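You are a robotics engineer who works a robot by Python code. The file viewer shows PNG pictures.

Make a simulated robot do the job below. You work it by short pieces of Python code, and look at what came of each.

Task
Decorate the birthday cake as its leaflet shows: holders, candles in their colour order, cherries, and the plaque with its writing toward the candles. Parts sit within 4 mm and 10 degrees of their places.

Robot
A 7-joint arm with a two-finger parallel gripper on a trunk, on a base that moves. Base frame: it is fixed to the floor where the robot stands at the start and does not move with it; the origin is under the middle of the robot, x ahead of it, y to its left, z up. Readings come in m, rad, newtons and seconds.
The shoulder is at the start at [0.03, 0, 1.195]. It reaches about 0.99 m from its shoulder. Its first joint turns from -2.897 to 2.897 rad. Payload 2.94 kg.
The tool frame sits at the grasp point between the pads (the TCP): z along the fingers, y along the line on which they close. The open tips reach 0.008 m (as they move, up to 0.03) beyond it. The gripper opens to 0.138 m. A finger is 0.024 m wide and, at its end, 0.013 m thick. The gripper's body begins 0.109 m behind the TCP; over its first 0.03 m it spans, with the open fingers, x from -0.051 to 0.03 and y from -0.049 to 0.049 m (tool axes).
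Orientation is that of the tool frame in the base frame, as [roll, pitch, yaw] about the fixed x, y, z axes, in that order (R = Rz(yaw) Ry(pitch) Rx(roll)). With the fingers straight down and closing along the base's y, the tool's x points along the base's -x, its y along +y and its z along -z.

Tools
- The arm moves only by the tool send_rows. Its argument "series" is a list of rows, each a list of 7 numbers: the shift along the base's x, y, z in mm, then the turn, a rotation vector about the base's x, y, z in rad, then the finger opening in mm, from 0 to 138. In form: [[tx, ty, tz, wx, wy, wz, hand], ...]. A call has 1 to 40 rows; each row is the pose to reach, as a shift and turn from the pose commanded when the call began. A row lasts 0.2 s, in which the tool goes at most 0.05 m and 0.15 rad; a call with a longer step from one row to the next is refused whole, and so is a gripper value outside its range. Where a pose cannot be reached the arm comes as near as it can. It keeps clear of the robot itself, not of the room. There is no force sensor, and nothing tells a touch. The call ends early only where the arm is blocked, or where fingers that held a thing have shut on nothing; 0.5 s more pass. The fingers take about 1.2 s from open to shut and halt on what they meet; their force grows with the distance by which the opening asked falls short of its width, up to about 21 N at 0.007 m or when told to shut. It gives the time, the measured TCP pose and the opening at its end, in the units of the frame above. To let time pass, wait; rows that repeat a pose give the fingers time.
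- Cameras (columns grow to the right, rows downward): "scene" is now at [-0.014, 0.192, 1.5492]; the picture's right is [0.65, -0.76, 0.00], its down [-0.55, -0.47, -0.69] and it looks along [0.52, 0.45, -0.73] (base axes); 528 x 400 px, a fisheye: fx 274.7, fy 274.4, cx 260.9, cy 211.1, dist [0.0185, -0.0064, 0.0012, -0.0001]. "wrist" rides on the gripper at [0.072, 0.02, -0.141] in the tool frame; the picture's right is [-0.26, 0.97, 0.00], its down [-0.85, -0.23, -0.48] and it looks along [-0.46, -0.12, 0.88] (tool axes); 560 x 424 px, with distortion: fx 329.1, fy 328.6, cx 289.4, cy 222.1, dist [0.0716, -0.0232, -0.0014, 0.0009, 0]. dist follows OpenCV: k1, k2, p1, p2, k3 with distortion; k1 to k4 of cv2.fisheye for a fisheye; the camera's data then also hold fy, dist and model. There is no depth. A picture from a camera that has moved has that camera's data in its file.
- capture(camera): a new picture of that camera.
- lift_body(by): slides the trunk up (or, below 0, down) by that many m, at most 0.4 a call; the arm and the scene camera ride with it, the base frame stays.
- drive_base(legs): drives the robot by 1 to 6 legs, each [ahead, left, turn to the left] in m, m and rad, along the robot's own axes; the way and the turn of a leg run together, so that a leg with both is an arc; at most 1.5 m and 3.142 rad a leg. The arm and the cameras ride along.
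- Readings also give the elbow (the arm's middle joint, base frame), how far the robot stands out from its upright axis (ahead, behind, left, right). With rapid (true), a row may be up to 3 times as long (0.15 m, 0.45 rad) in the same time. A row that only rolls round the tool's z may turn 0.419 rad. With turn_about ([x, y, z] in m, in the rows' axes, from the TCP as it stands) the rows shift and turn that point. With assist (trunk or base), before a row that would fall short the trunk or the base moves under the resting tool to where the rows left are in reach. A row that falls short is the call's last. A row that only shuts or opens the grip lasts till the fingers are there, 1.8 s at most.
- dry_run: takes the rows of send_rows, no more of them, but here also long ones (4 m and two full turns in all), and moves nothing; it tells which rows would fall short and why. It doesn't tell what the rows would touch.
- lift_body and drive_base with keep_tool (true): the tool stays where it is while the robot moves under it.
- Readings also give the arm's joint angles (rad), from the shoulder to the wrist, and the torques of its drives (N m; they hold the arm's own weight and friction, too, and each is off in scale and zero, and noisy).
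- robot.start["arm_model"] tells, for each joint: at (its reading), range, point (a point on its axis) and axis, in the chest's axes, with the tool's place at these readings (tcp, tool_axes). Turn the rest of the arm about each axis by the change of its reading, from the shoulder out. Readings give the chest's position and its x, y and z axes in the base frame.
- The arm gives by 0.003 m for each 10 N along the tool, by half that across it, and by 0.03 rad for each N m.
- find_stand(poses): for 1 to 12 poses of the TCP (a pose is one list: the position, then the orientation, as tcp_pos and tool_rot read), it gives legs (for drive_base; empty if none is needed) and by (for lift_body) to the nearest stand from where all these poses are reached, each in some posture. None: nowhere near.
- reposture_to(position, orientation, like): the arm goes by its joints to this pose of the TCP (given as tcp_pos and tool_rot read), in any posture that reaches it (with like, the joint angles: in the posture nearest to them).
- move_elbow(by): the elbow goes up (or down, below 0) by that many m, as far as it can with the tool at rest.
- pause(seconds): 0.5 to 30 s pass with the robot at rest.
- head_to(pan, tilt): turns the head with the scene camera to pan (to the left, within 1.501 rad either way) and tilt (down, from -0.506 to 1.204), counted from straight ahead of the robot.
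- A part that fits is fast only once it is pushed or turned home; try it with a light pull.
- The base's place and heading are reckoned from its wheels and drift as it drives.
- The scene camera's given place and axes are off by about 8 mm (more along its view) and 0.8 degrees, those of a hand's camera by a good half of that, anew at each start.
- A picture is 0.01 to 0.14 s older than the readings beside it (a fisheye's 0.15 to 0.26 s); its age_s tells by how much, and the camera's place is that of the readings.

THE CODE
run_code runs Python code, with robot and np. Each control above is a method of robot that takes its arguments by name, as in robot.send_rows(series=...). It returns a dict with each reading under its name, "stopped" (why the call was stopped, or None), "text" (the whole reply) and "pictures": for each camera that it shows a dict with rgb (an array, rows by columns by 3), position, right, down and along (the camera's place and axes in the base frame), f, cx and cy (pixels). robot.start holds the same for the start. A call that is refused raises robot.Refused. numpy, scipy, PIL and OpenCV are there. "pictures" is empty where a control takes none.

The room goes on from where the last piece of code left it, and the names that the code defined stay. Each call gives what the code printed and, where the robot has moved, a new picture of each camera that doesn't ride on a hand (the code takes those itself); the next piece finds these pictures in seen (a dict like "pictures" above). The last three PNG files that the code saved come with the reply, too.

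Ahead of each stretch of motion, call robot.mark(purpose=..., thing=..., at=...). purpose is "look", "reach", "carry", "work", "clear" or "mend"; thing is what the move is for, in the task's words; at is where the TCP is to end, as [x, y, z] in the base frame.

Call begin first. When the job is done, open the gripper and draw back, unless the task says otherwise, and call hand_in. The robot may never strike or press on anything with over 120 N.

Request:
begin()

```text
The code runs in /workdir/runs/start0.
t: 0.0
tcp_pos: [0.4525, 0.025, 1.2605]
tool_rot: [-3.141, 0.002, -3.141]
finger_gap: 0.1379
joint angles: [-0.391, 0.11, -0.367, 1.614, 0.04, 1.424, 0.021]
joint torques: [0.12, -11.48, -0.73, -7.72, 0.08, 0.01, 0.15]
elbow: [0.1038, 0.0147, 1.5511]
trunk travel left (down, up): [-0.415, 0.038]
robot x, y, heading: [-0.0015, 0.0025, -0.004]
stands out: [0.503, 0.283, 0.297, 0.283]
chest position: [0.0008, -0.0001, 1.1949]
chest axes: [[1.0, 0.0, 0.0], [0.0, 1.0, 0.0], [0.0, 0.0, 1.0]]
head pan, tilt: [0.71, 0.813]
at 0 s; pictures: scene
```

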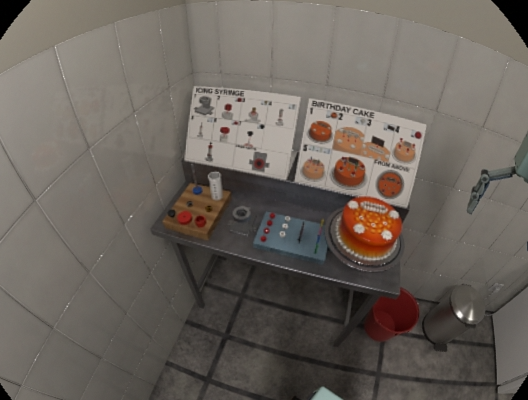

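```python
from PIL import Image
import cv2
print({k:v for k,v in robot.start.items() if k not in('pictures',)})
p=robot.start['pictures']['scene']
print({k:v for k,v in p.items() if k!='rgb'})
im=Image.fromarray(p['rgb']).crop((140,70,440,310)).resize((1200,960),Image.LANCZOS); im.save('a.png')
w=robot.capture(camera='wrist')
print(w['text'])
Image.fromarray(w['pictures']['wrist']['rgb']).save('w.png')
print({k:v for k,v in w['pictures']['wrist'].items() if k!='rgb'})
```

```text
{'stopped': None, 'text': 't: 0.0\ntcp_pos: [0.4525, 0.025, 1.2605]\ntool_rot: [-3.141, 0.002, -3.141]\nfinger_gap: 0.1379\njoint angles: [-0.391, 0.11, -0.367, 1.614, 0.04, 1.424, 0.021]\njoint torques: [0.12, -11.48, -0.73, -7.72, 0.08, 0.01, 0.15]\nelbow: [0.1038, 0.0147, 1.5511]\ntrunk travel left (down, up): [-0.415, 0.038]\nrobot x, y, heading: [-0.0015, 0.0025, -0.004]\nstands out: [0.503, 0.283, 0.297, 0.283]\nchest position: [0.0008, -0.0001, 1.1949]\nchest axes: [[1.0, 0.0, 0.0], [0.0, 1.0, 0.0], [0.0, 0.0, 1.0]]\nhead pan, tilt: [0.71, 0.813]', 't': 0.0, 'tcp_pos': [0.4525, 0.025, 1.2605], 'tool_rot': [-3.141, 0.002, -3.141], 'finger_gap': 0.1379, 'joint angles': [-0.391, 0.11, -0.367, 1.614, 0.04, 1.424, 0.021], 'joint torques': [0.12, -11.48, -0.73, -7.72, 0.08, 0.01, 0.15], 'elbow': [0.1038, 0.0147, 1.5511], 'trunk travel left (down, up)': [-0.415, 0.038], 'robot x, y, heading': [-0.0015, 0.0025, -0.004], 'stands out': [0.503, 0.283, 0.297, 0.283], 'chest position': [0.0008, -0.0001, 1.1949], 'chest axes': [[1.0, 0.0, 0.0], [0.0, 1.0, 0.0], [0.0, 0.0, 1.0]], 'head pan, tilt': [0.71, 0.813], 'arm_model': {'at': [-0.39078, 0.11013, -0.366, 1.61391, 0.03962, 1.42489, 0.02077], 'range': [[-2.86234, 2.86234], [-1.46608, 2.05949], [-2.56563, 2.56563], [0.03491, 2.56563], [-2.86234, 2.86234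], [-2.00713, 2.00713], [-3.00197, 3.00197]], 'point': [[0.03, 0.0, -0.14], [0.03, 0.0, 0.0], [0.041, 0.0045, 0.1073], [0.1006, 0.0158, 0.3543], [0.2163, 0.0196, 0.3718], [0.4517, 0.0246, 0.3373], [0.4517, 0.0246, 0.2673]], 'axis': [[0.0, 0.0, -1.0], [-0.3809, 0.9246, 0.0], [0.1016, 0.0418, 0.9939], [-0.0268, 0.9989, -0.0393], [0.9892, 0.0208, -0.1453], [-0.021, 0.9998, -0.0001], [0.0001, -0.0001, -1.0]], 'slides': [False, False, False, False, False, False, False], 'tcp': [0.4518, 0.0246, 0.0653], 'tool_axes': [[-1.0, -0.0002, -0.0001], [-0.0002, 1.0, -0.0001], [0.0001, -0.0001, -1.0]]}}
{'position': array([-0.014 ,  0.192 ,  1.5492]), 'right': array([ 0.6526, -0.7577,  0.    ]), 'down': array([-0.5502, -0.4739, -0.6875]), 'along': array([ 0.5209,  0.4487, -0.7262]), 'f': 274.7, 'cx': 260.9, 'cy': 211.1, 'fy': 274.4, 'dist': array([ 0.0185, -0.0064,  0.0012, -0.0001]), 'model': 'fisheye', 'age_s': 0.247}
taken
{'position': array([0.3786, 0.0444, 1.4016]), 'right': array([0.2628, 0.9648, 0.001 ]), 'down': array([ 0.8484, -0.2316,  0.4761]), 'along': array([ 0.4596, -0.1243, -0.8794]), 'f': 329.1, 'cx': 289.4, 'cy': 222.1, 'fy': 328.6, 'dist': array([ 0.0716, -0.0232, -0.0014,  0.0009,  0.    ]), 'model': 'radial', 'age_s': 0.107}
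at 0 s; pictures: a.png, w.png
```

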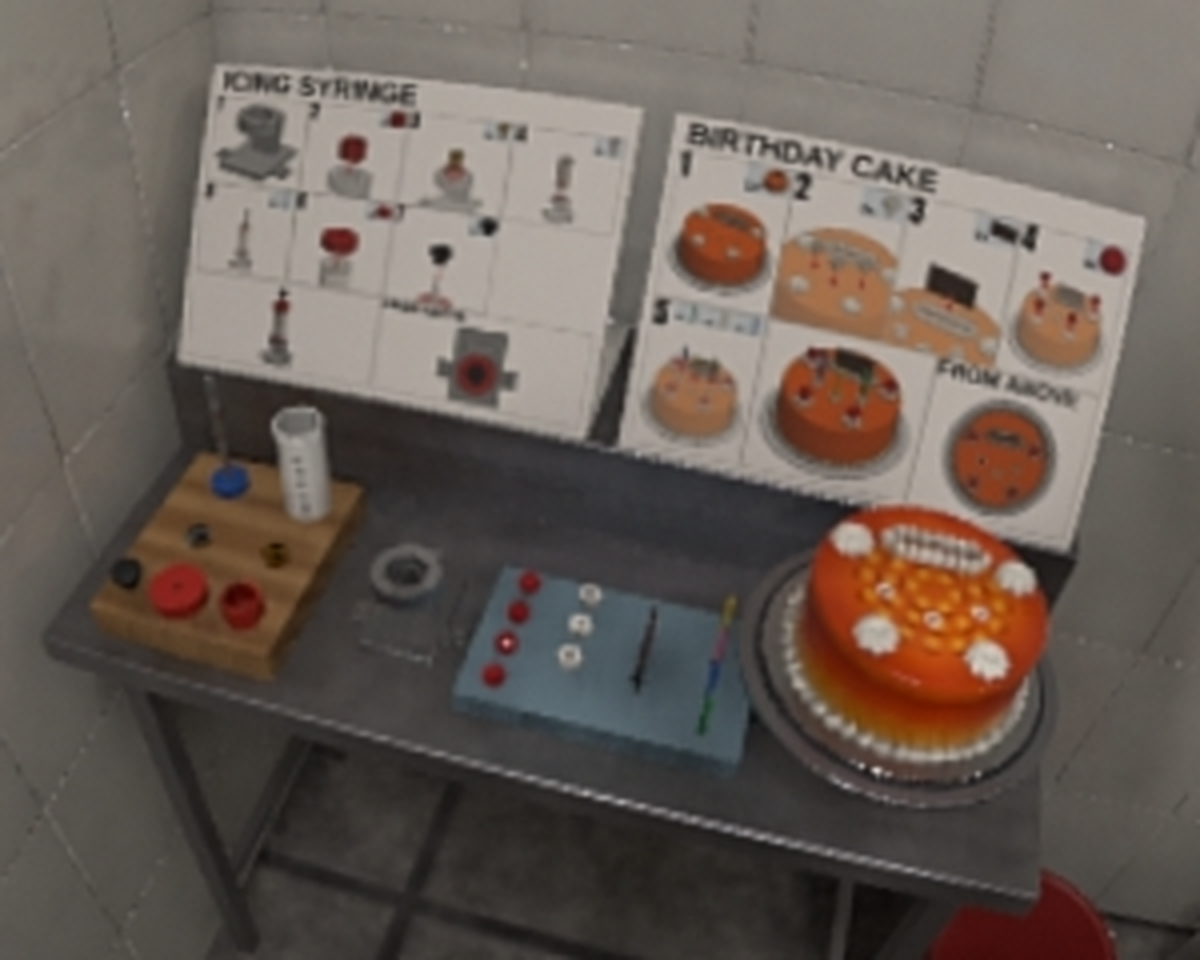

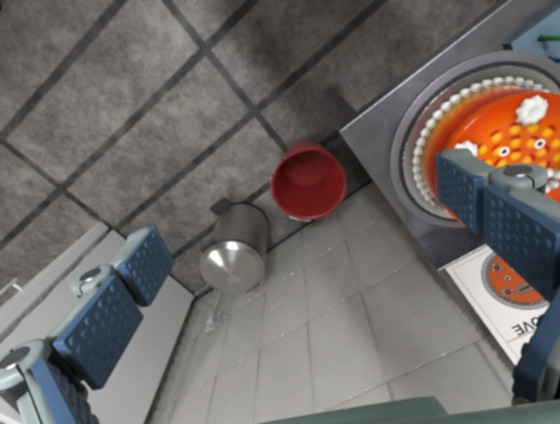

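```python
from scipy.spatial.transform import Rotation as Rot
def K(p): return np.array([[p['f'],0,p['cx']],[0,p.get('fy',p['f']),p['cy']],[0,0,1.]])
def Rc(p): return np.array([p['right'],p['down'],p['along']]).T
def ray(p,uv):
    uv=np.array(uv,float).reshape(1,1,2)
    if p['model']=='fisheye': n=cv2.fisheye.undistortPoints(uv,K(p),np.array(p['dist'],float))
    else: n=cv2.undistortPoints(uv,K(p),np.array(p['dist'],float))
    d=Rc(p)@np.array([n[0,0,0],n[0,0,1],1.]); return np.array(p['position'],float),d/np.linalg.norm(d)
def proj(p,X):
    X=np.array(X,float).reshape(-1,3); c=(X-p['position'])@Rc(p)
    if p['model']=='fisheye': u,_=cv2.fisheye.projectPoints(c.reshape(-1,1,3),np.zeros(3),np.zeros(3),K(p),np.array(p['dist'],float))
    else: u,_=cv2.projectPoints(c.reshape(-1,1,3),np.zeros(3),np.zeros(3),K(p),np.array(p['dist'],float))
    return u.reshape(-1,2)
def onz(p,uv,z):
    o,d=ray(p,uv); return o+d*(z-o[2])/d[2]
def tri(obs):
    A=np.zeros((3,3));b=np.zeros(3);rs=[ray(p,uv) for p,uv in obs]
    for o,d in rs:
        M=np.eye(3)-np.outer(d,d);A+=M;b+=M@o
    X=np.linalg.solve(A,b)
    return X,[round(float(np.linalg.norm(np.cross(X-o,d)))*1000,1) for o,d in rs]
from PIL import ImageDraw
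def zoom(p,box,s,name,grid=10,pts=None):
    x0,y0,x1,y1=box
    im=Image.fromarray(p['rgb']).crop(box).resize(((x1-x0)*s,(y1-y0)*s),Image.BICUBIC)
    d=ImageDraw.Draw(im)
    if grid:
        for x in range((x0//grid+1)*grid,x1,grid):
            X=(x-x0+.5)*s; d.line([X,0,X,6],fill=(0,255,0)); d.text((X+2,6),str(x),fill=(0,255,0))
        for y in range((y0//grid+1)*grid,y1,grid):
            Y=(y-y0+.5)*s; d.line([0,Y,6,Y],fill=(0,255,0)); d.text((8,Y-4),str(y),fill=(0,255,0))
    if pts is not None:
        for u,v in pts:
            X=(u-x0+.5)*s;Y=(v-y0+.5)*s
            d.line([X-5,Y,X+5,Y],fill=(0,255,255));d.line([X,Y-5,X,Y+5],fill=(0,255,255))
    im.save(name)
np.set_printoptions(precision=4,suppress=True)
S0=p; W0=w['pictures']['wrist']
zoom(S0,(320,180,420,300),8,'a.png'); zoom(W0,(330,0,560,240),4,'b.png')
print('table corner',tri([(S0,(399,293)),(W0,(341,131))]))
print('rosette',tri([(S0,(358.5,228)),(W0,(532,108))]))
```

```text
table corner (array([0.531 , 0.0909, 0.8144]), [6.1, 6.1])
rosette (array([0.5209, 0.2953, 0.987 ]), [4.0, 4.0])
at 0 s; pictures: a.png, b.png
```

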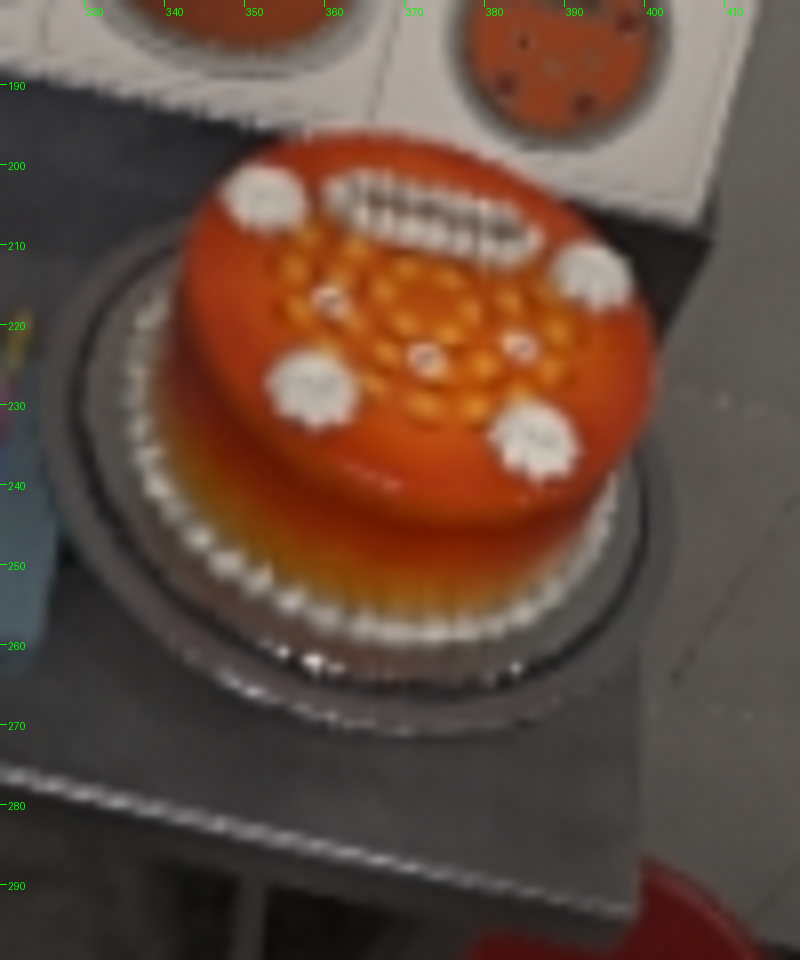

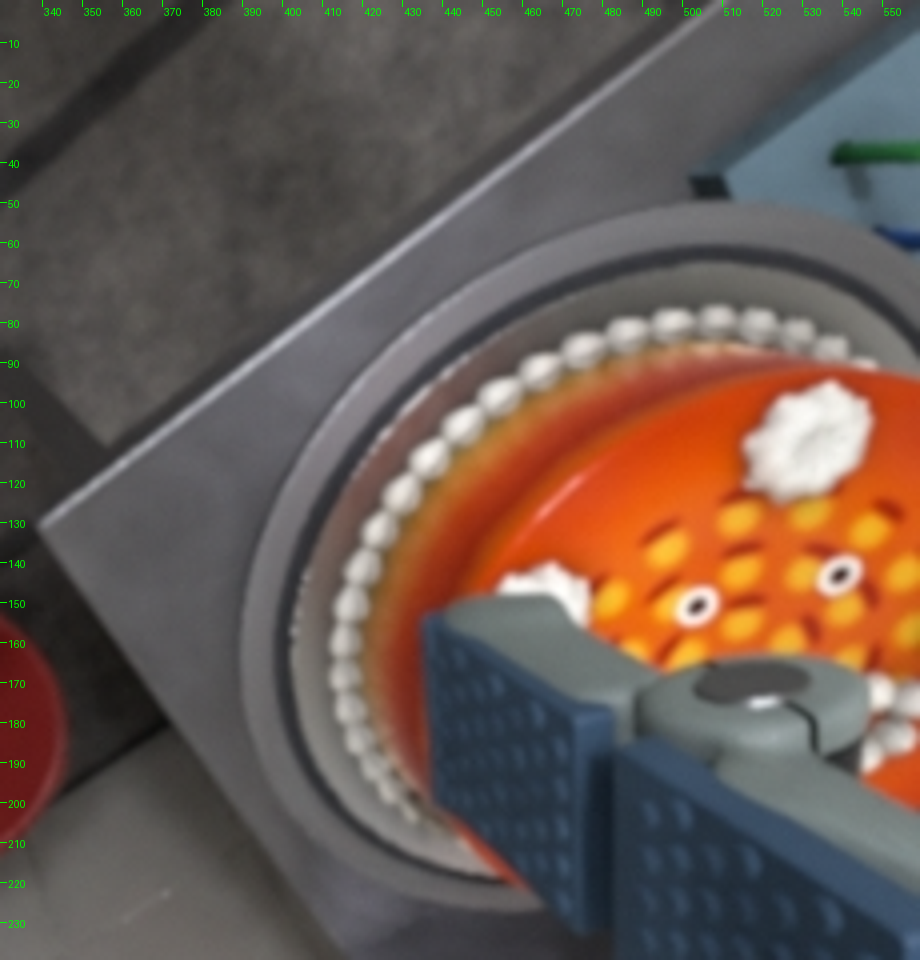

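```python
print('hole L',tri([(S0,(360.7,217)),(W0,(539.5,143))]))
print('hole M',tri([(S0,(372.7,224)),(W0,(503.7,151))]))
print('corner',tri([(S0,(399,293.3)),(W0,(339.5,130.3))]))
print('green base',tri([(S0,(315.3,252.5)),(W0,(539,38))]))
print('tray corner',tri([(S0,(325,258)),(W0,(509,43))]))
for z in (0.82,0.85):
  for n,uv in dict(cR=(399,293.3),cL=(151,229),backR=(408,210),trayNL=(254,244),trayFL=(266,212),cherry1=(263,238),cherry4=(272,215),h1=(282,234),h3=(287,218),green=(315,252),leafBL=(295,181),leafBR=(406,207)).items():
    print(n,onz(S0,uv,z))
for n,uv in dict(legL=(201,305),legR=(333,345),bucket=(378,335),bin=(440,342),wallL=(150,400),wallL2=(190,320)).items(): print(n,onz(S0,uv,0))
```

```text
hole L (array([0.5688, 0.3103, 0.982 ]), [4.1, 4.1])
hole M (array([0.5671, 0.269 , 0.9829]), [4.2, 4.2])
corner (array([0.5298, 0.0895, 0.8139]), [5.1, 5.1])
green base (array([0.4731, 0.3853, 0.8412]), [4.5, 4.5])
tray corner (array([0.4686, 0.3456, 0.8468]), [1.3, 1.3])
cR [0.5224 0.086  0.82  ]
cL [0.1816 0.8858 0.82  ]
backR [0.9019 0.1959 0.82  ]
trayNL [0.3809 0.5622 0.82  ]
trayFL [0.5178 0.6255 0.82  ]
cherry1 [0.4194 0.556  0.82  ]
cherry4 [0.5205 0.5995 0.82  ]
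h1 [0.4745 0.5181 0.82  ]
h3 [0.5442 0.5495 0.82  ]
green [0.4849 0.3891 0.82  ]
leafBL [0.7302 0.6477 0.82  ]
leafBR [0.9128 0.2091 0.82  ]
cR [0.5003 0.0904 0.85  ]
cL [0.1736 0.8572 0.85  ]
backR [0.8642 0.1957 0.85  ]
trayNL [0.3647 0.547  0.85  ]
trayFL [0.4959 0.6077 0.85  ]
cherry1 [0.4016 0.5411 0.85  ]
cherry4 [0.4985 0.5828 0.85  ]
h1 [0.4544 0.5047 0.85  ]
h3 [0.5213 0.5348 0.85  ]
green [0.4644 0.381  0.85  ]
leafBL [0.6996 0.6289 0.85  ]
leafBR [0.8747 0.2084 0.85  ]
legL [0.2595 0.9104 0.    ]
legR [0.5685 0.1516 0.    ]
bucket [ 0.7813 -0.0444  0.    ]
bin [ 0.9725 -0.4436  0.    ]
wallL [-0.3557  0.6863  0.    ]
wallL2 [0.1443 0.8857 0.    ]
at 0 s; pictures: none, as the robot has not moved
```

```python
robot.mark(purpose='reach',thing='holders on the tray',at=[0.467,0.365,1.26])
r=robot.drive_base(legs=[[0.092,0.151,0.404]]); print(r['text'])
robot.mark(purpose='look',thing='cake, tray and leaflet',at=r['tcp_pos'])
r=robot.head_to(pan=-0.3,tilt=0.75); print(r['text'])
LOG=[]
def cap(tag,save='w.png'):
    c=robot.capture(camera='wrist'); p=c['pictures']['wrist']; p['tag']=tag; p['tcp']=np.array(last['tcp_pos']); p['rot']=np.array(last['tool_rot']); p['gap']=last['finger_gap']; LOG.append(p)
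    if save: Image.fromarray(p['rgb']).resize((1120,848),Image.BICUBIC).save(save)
    return p
last=r
W1=cap('after drive'); print({k:v for k,v in W1.items() if k!='rgb'})
```

```text
t: 2.2
tcp_pos: [0.4668, 0.3631, 1.2615]
tool_rot: [-3.141, 0.001, -2.738]
finger_gap: 0.1379
joint angles: [-0.391, 0.11, -0.367, 1.614, 0.04, 1.424, 0.021]
joint torques: [0.12, -11.59, -0.82, -7.68, 0.06, 0.0, 0.14]
elbow: [0.1477, 0.2183, 1.5505]
trunk travel left (down, up): [-0.415, 0.038]
robot x, y, heading: [0.0583, 0.1641, 0.407]
stands out: [0.503, 0.283, 0.297, 0.283]
chest position: [0.0607, 0.1634, 1.194]
chest axes: [[0.9201, 0.3917, -0.0001], [-0.3917, 0.9201, -0.0002], [0.0, 0.0002, 1.0]]
head pan, tilt: [0.71, 0.813]
t: 3.9
tcp_pos: [0.4669, 0.3633, 1.2615]
tool_rot: [-3.141, 0.001, -2.738]
finger_gap: 0.1379
joint angles: [-0.391, 0.11, -0.367, 1.614, 0.04, 1.424, 0.021]
joint torques: [-0.08, -11.55, -0.93, -7.78, 0.07, 0.0, 0.13]
elbow: [0.1468, 0.22, 1.548]
trunk travel left (down, up): [-0.415, 0.038]
robot x, y, heading: [0.0584, 0.1645, 0.407]
stands out: [0.503, 0.283, 0.283, 0.283]
chest position: [0.0608, 0.1636, 1.194]
chest axes: [[0.92, 0.392, 0.0], [-0.392, 0.92, 0.0], [0.0, 0.0, 1.0]]
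head pan, tilt: [-0.298, 0.75]
{'position': array([0.3926, 0.3547, 1.402 ]), 'right': array([-0.1373,  0.9905, -0.0008]), 'down': array([0.8708, 0.121 , 0.4765]), 'along': array([ 0.4721,  0.0647, -0.8791]), 'f': 329.1, 'cx': 289.4, 'cy': 222.1, 'fy': 328.6, 'dist': array([ 0.0716, -0.0232, -0.0014,  0.0009,  0.    ]), 'model': 'radial', 'age_s': 0.115, 'tag': 'after drive', 'tcp': array([0.4669, 0.3633, 1.2615]), 'rot': array([-3.141,  0.001, -2.738]), 'gap': 0.1379}
at 4 s; pictures: scene, w.png
```

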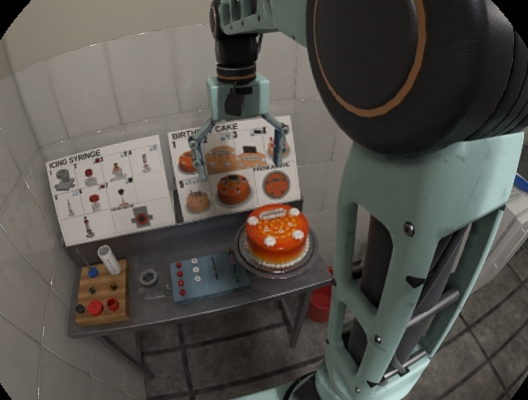

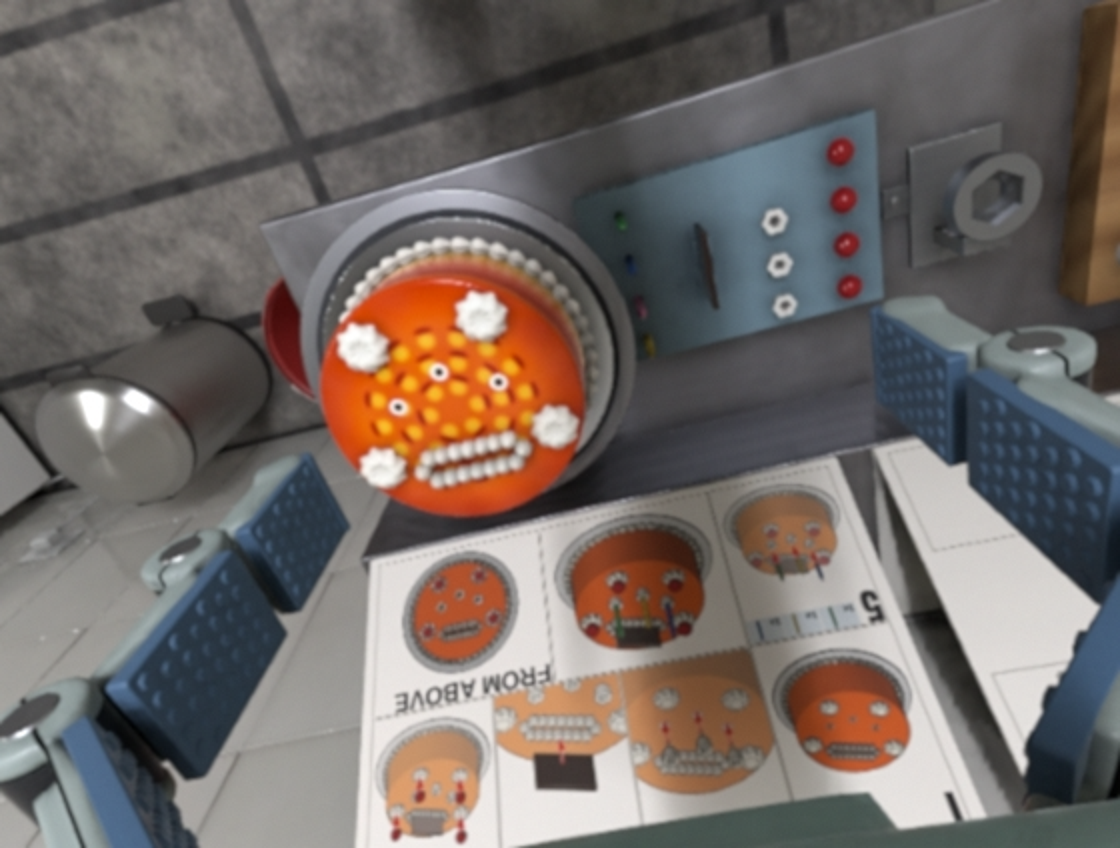

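```python
S1=seen['scene']
Image.fromarray(W1['rgb']).crop((175,225,485,424)).rotate(180).resize((1550,995),Image.LANCZOS).save('a.png')
zoom(W1,(280,45,450,190),7,'b.png')
zoom(S1,(160,110,330,310),6,'c.png')
```

```text
at 4 s; pictures: a.png, b.png, c.png
```

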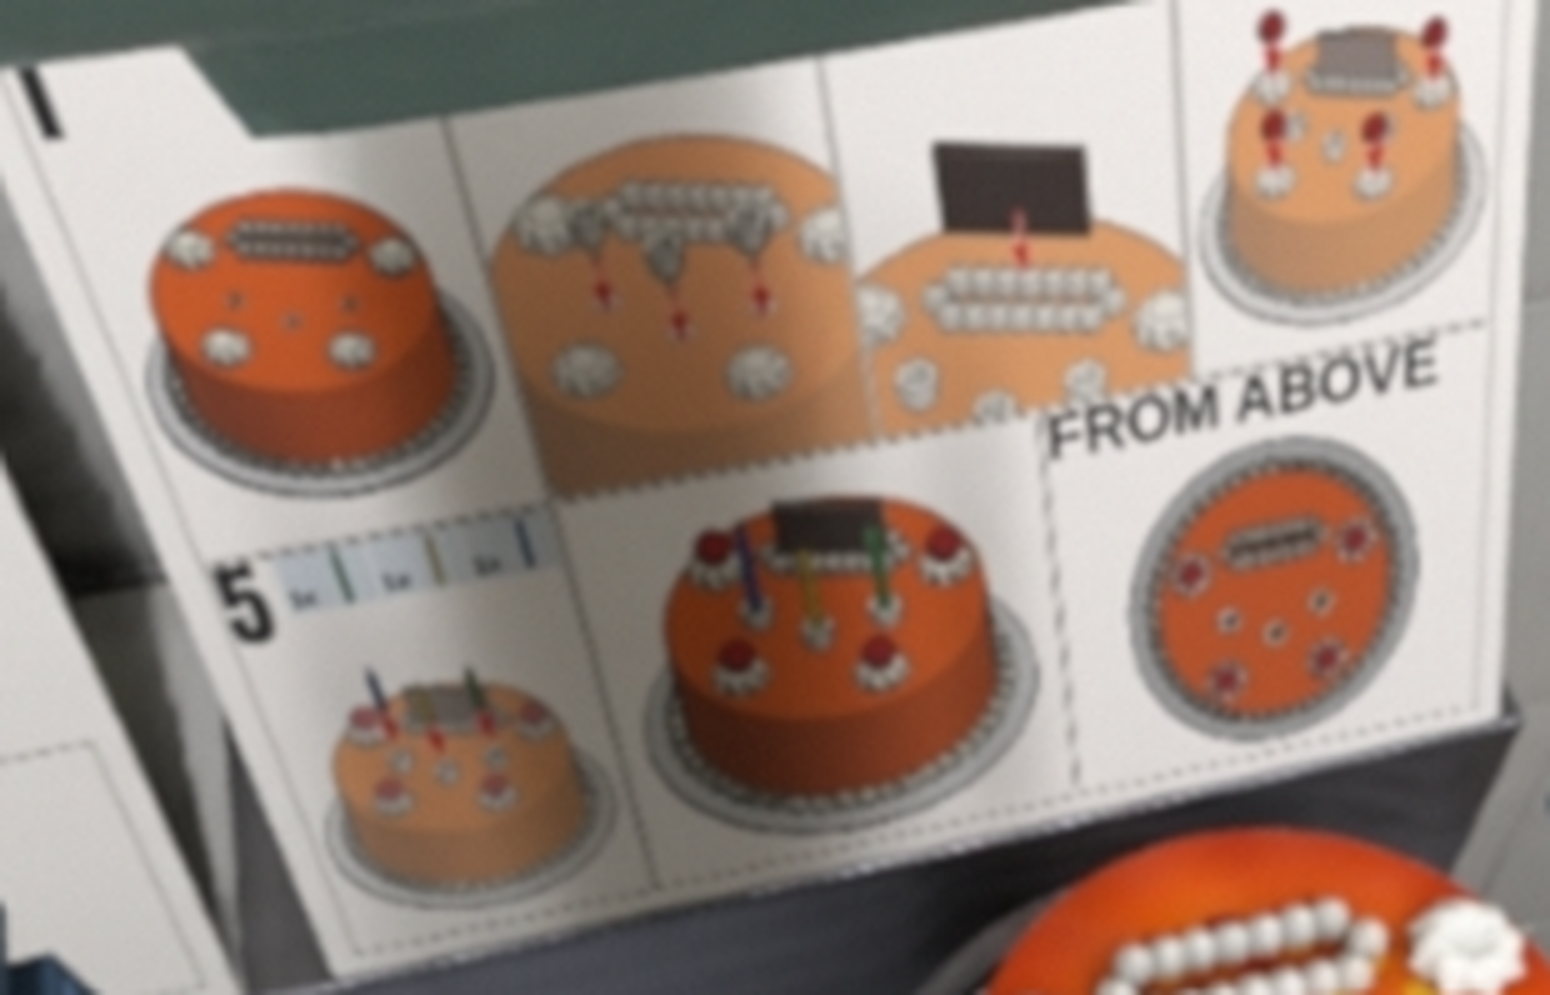

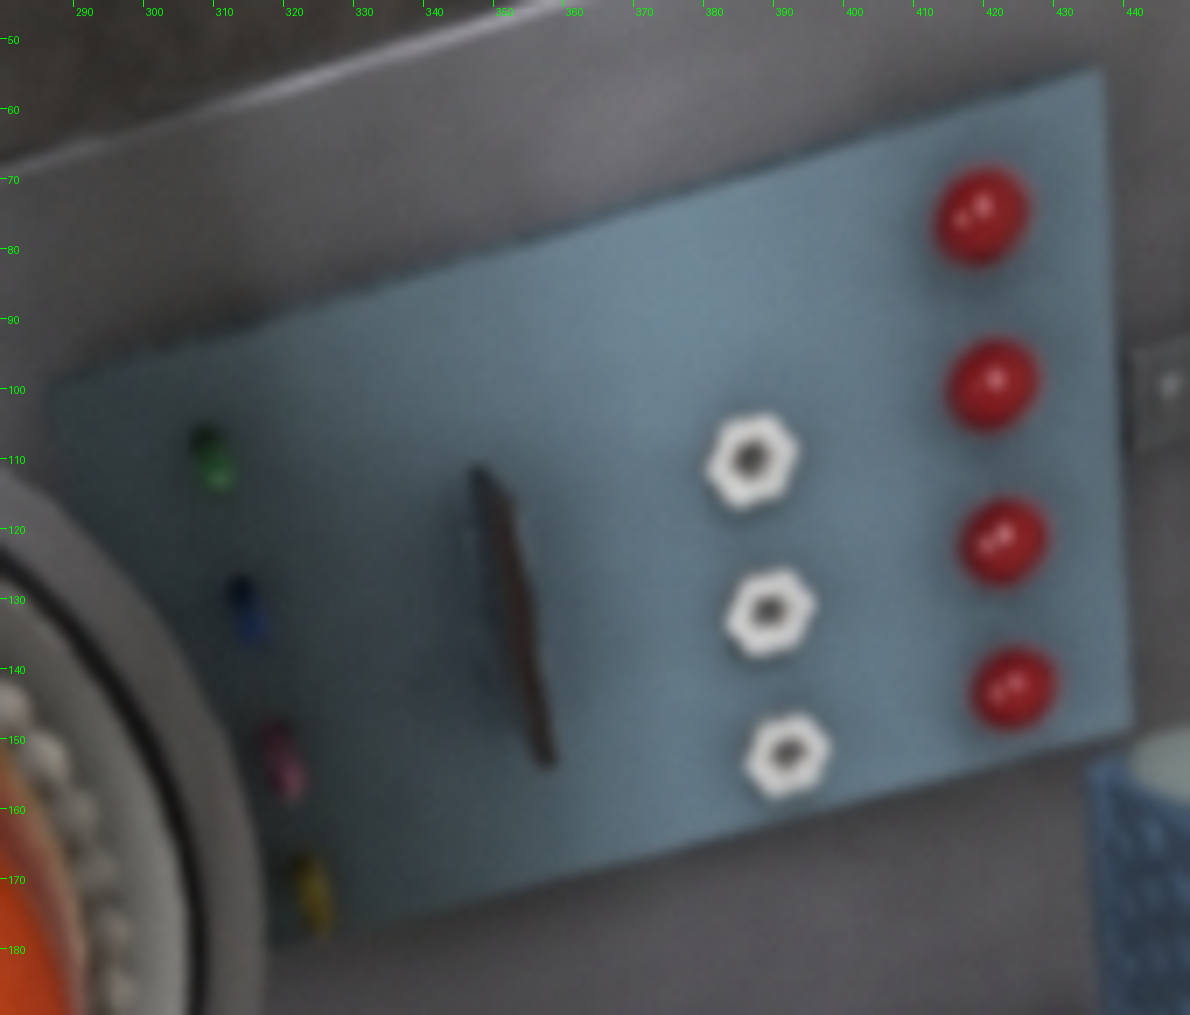

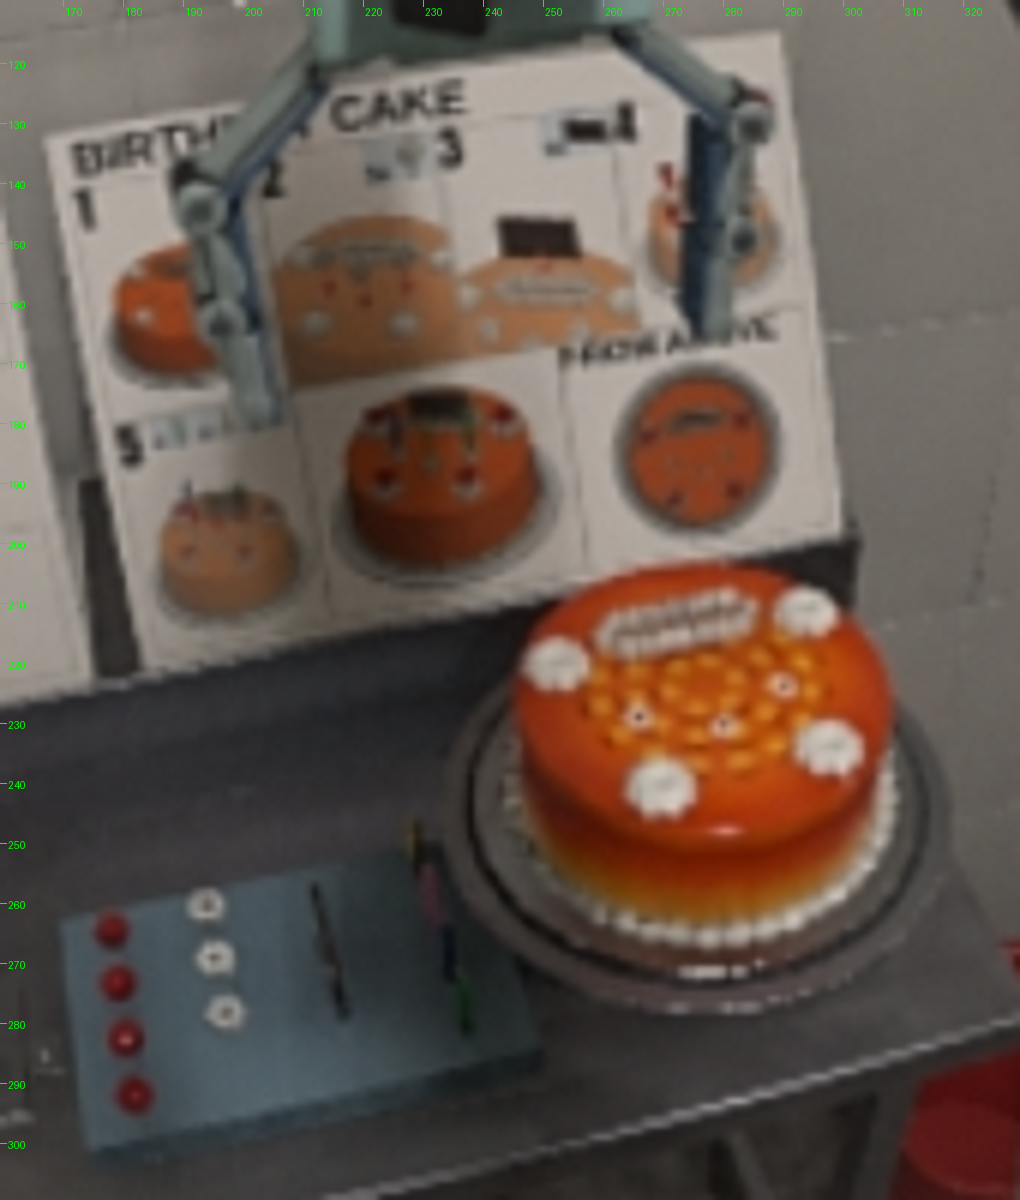

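```python
H=0.403
RT=Rot.from_euler('z',H).as_matrix()
def T(X): return np.array(X)@RT   # base->table
def B(X): return RT@np.array(X,float)
def s1(x,y): return (160+x/6-.5,110+y/6-.5)
def s0(x,y): return (140+x/4-.5,70+y/4-.5)
def w1(x,y): return (280+x/7-.5,45+y/7-.5)
def h2(x,y): return (x/2-.5,y/2-.5)
pts=dict(
h1=[(S0,s0(570,656)),(S1,s1(225,1012)),(W1,w1(751,459))],
h2=[(S0,s0(580,624)),(S1,s1(215,958)),(W1,w1(770,611))],
h3=[(S0,s0(590,594)),(S1,s1(206,906)),(W1,w1(788,754))],
c1=[(S0,s0(494,675)),(S1,s1(135,1096)),(W1,w1(981,216))],
c4=[(S0,s0(530,582)),(S1,s1(112,930)),(W1,w1(1013,688))],
gb=[(S0,s0(702,731)),(S1,s1(467,1030)),(W1,w1(207,440))],
yt=[(S0,s0(732,597)),(S1,s1(414,820)),(W1,w1(322,920))],
holeL=[(S0,(360.7,217)),(S1,s1(639,716)),(W1,h2(498,382)),(W0,(539.5,143))],
holeM=[(S0,(372.7,224)),(S1,s1(724,724)),(W1,h2(439,372)),(W0,(503.7,151))],
holeR=[(S0,(384.5,222.6)),(S1,s1(784,685)),(W1,h2(399,407))],
trayNL=[(S0,s0(455,695)),(S1,s1(87,1148)),(W1,w1(1103,66))],
trayFL=[(S0,s0(505,568)),(S1,s1(60,920)),(W1,w1(1133,728))],
corner=[(S0,(399,293.3)),(W0,(339.5,130.3)),(W1,h2(263,226))],
leafBR=[(S0,(406.5,207)),(S1,s1(841,532)),(W1,h2(368,560))],
leafTL=[(S0,s0(678,115)),(S1,s1(45,137))],
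)
for k,o in pts.items():
    X,e=tri(o);print(k,T(X),e)
print(T(last['tcp_pos']),T(last['chest position']),T(S1['position']),T(S0['position']))
```

```text
h1 [0.6375 0.2942 0.8256] [3.9, 3.8, 7.3]
h2 [0.6739 0.2945 0.8262] [3.5, 4.2, 7.2]
h3 [0.7103 0.2945 0.8267] [3.4, 4.4, 7.4]
c1 [0.5994 0.3494 0.8243] [3.7, 4.7, 7.5]
c4 [0.7081 0.3492 0.8268] [3.3, 4.6, 7.4]
gb [0.6018 0.1714 0.8114] [4.3, 4.4, 7.3]
yt [0.7092 0.1719 0.8628] [3.8, 4.8, 7.5]
holeL [0.6552 0.0635 0.9701] [5.6, 7.3, 7.9, 5.9]
holeM [0.638  0.0255 0.9694] [5.9, 7.2, 7.8, 6.2]
holeR [ 0.671  -0.0228  0.9465] [3.5, 4.6, 5.6]
trayNL [0.578  0.3785 0.8155] [6.0, 2.7, 8.5]
trayFL [0.7305 0.3799 0.8153] [4.7, 3.5, 8.2]
corner [ 0.5317 -0.1276  0.7955] [8.6, 5.0, 4.5]
leafBR [ 0.837  -0.1342  0.8893] [2.4, 2.9, 1.4]
leafTL [0.9794 0.2967 1.1664] [0.1, 0.1]
[0.572  0.1511 1.2615] [0.1201 0.1266 1.194 ] [0.1265 0.2353 1.5547] [0.0624 0.1821 1.5492]
at 4 s; pictures: none, as the robot has not moved
```

```python
from scipy.ndimage import gaussian_filter1d
RD=np.diag([-1.,1,-1])
def Rtool(yaw,lean=(0,0,0)): return RT@Rot.from_rotvec(lean).as_matrix()@Rot.from_euler('z',np.radians(yaw)).as_matrix()@RD
CMD=dict(p=np.array(last['tcp_pos']),R=Rot.from_euler('xyz',last['tool_rot']).as_matrix(),g=138.)
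def plan(way,R=None,g=None,v=0.042,rad=0.03,rspan=(0,1),gspan=(0,1),acc=0.016):
    P=[CMD['p']]+[B(w) for w in way]
    pts=[P[0]]
    for i in range(1,len(P)-1):
        a,b,c=P[i-1],P[i],P[i+1]; la,lc=np.linalg.norm(a-b),np.linalg.norm(c-b)
        rr=rad[i-1] if np.ndim(rad) else rad
        s=b+(a-b)/la*min(rr,la*(.9 if i==1 else .5)); e=b+(c-b)/lc*min(rr,lc*(.9 if i==len(P)-2 else .5))
        for u in np.linspace(0,1,15): pts.append((1-u)**2*s+2*u*(1-u)*b+u*u*e)
    pts.append(P[-1]); pts=np.array(pts)
    s=np.r_[0,np.cumsum(np.linalg.norm(np.diff(pts,axis=0),axis=1)+1e-9)]; L=s[-1]
    R=CMD['R'] if R is None else R; g=CMD['g'] if g is None else g
    rv=Rot.from_matrix(R@CMD['R'].T).as_rotvec()
    for n in range(1,41):
        i=np.arange(n); st=np.minimum(np.minimum(i+.6,n-i-.4)*acc,v)
        u=np.cumsum(st)/st.sum()
        ur=np.clip((u-rspan[0])/(rspan[1]-rspan[0]),0,1)
        if st.sum()>=L and np.max(np.diff(np.r_[0,ur]))*np.linalg.norm(rv)<=0.145: break
    ug=np.clip((u-gspan[0])/(gspan[1]-gspan[0]),0,1)
    rows=[]
    for a,b,c in zip(u,ur,ug):
        q=np.array([np.interp(a*L,s,pts[:,k]) for k in range(3)])
        rows.append([*map(float,(q-CMD['p'])*1000),*map(float,rv*b),float(CMD['g']+(g-CMD['g'])*c)])
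    return rows
def send(rows):
    global last
    r=robot.send_rows(series=rows); last=r
    if r['stopped']: print('STOPPED',r['stopped'],r['text'])
    e=rows[-1]; CMD['p']=CMD['p']+np.array(e[:3])/1000; CMD['R']=Rot.from_rotvec(e[3:6]).as_matrix()@CMD['R']; CMD['g']=e[6]
    Rm=Rot.from_euler('xyz',r['tool_rot']).as_matrix()
    print('t',r['t'],'rows',len(rows),'cmd',T(CMD['p']),'meas-cmd mm',(T(r['tcp_pos']-CMD['p'])*1000).round(1),'rot err',T(Rot.from_matrix(Rm@CMD['R'].T).as_rotvec()).round(3),'gap',r['finger_gap'],'\n  q',r['joint angles'],'tau',r['joint torques'],'chest z',r['chest position'][2])
    return r
def go(way,**k): return send(plan(way,**k))
print(robot.dry_run(series=plan([(0.6375,0.294,1.03),(0.71,0.35,0.85)],R=Rtool(-30),g=40))['text'])
robot.mark(purpose='reach',thing='first holder',at=list(B((0.6375,0.294,0.85))))
go([(0.63,0.29,1.03)],R=Rtool(-30),g=40)
W2=cap('above h1')
```

```text
every row is in reach
t 6.1 rows 9 cmd [0.63 0.29 1.03] meas-cmd mm [-1.1  0.4 -3.1] rot err [-0.002 -0.002  0.001] gap 0.0407 
  q [-0.553, 0.541, -0.295, 1.714, 0.185, 0.913, 0.709] tau [0.63, -17.57, -1.65, -6.39, 0.14, -0.09, 0.09] chest z 1.194
at 6 s; pictures: scene, w.png
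```

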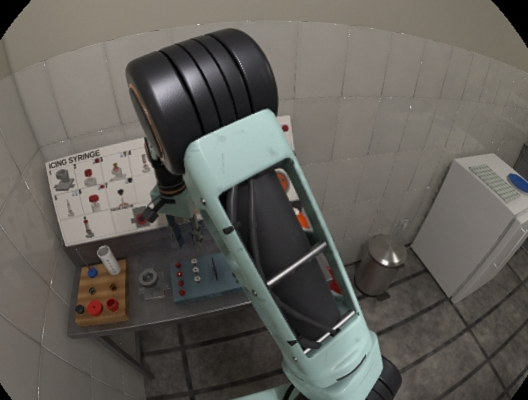

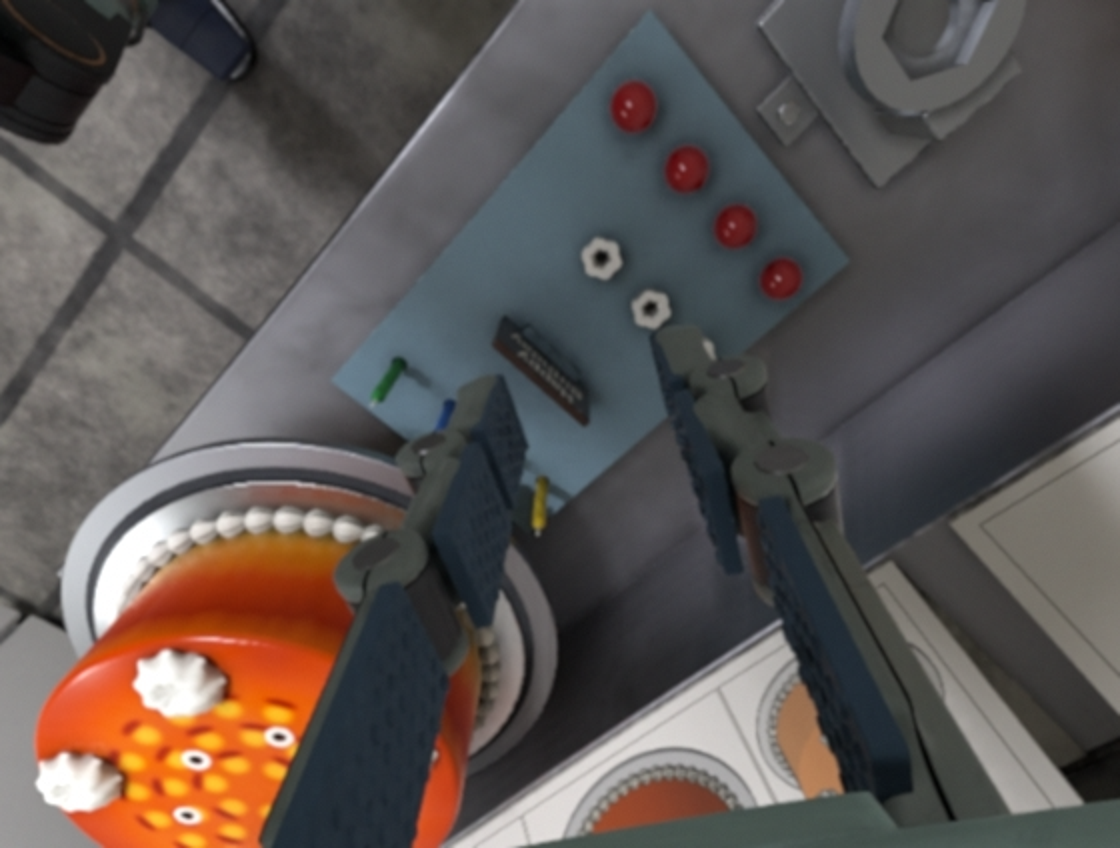

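```python
zoom(W2,(220,100,400,260),7,'a.png')
zoom(W1,(150,130,310,270),7,'b.png')
zoom(W2,(10,300,180,424),7,'c.png')
def Rm(p): return Rot.from_euler('xyz',p['rot']).as_matrix()
for p in LOG: print(Rm(p).T@(p['position']-p['tcp']), (Rm(p).T@Rc(p)).T.ravel())
```

```text
[ 0.0716  0.0212 -0.1406] [-0.2627  0.9648  0.0005 -0.8488 -0.231  -0.4755 -0.4587 -0.1254  0.8796]
[ 0.0724  0.0213 -0.1413] [-0.2625  0.9649  0.0016 -0.849  -0.2303 -0.4754 -0.4584 -0.1262  0.8799]
at 6 s; pictures: a.png, b.png, c.png
```

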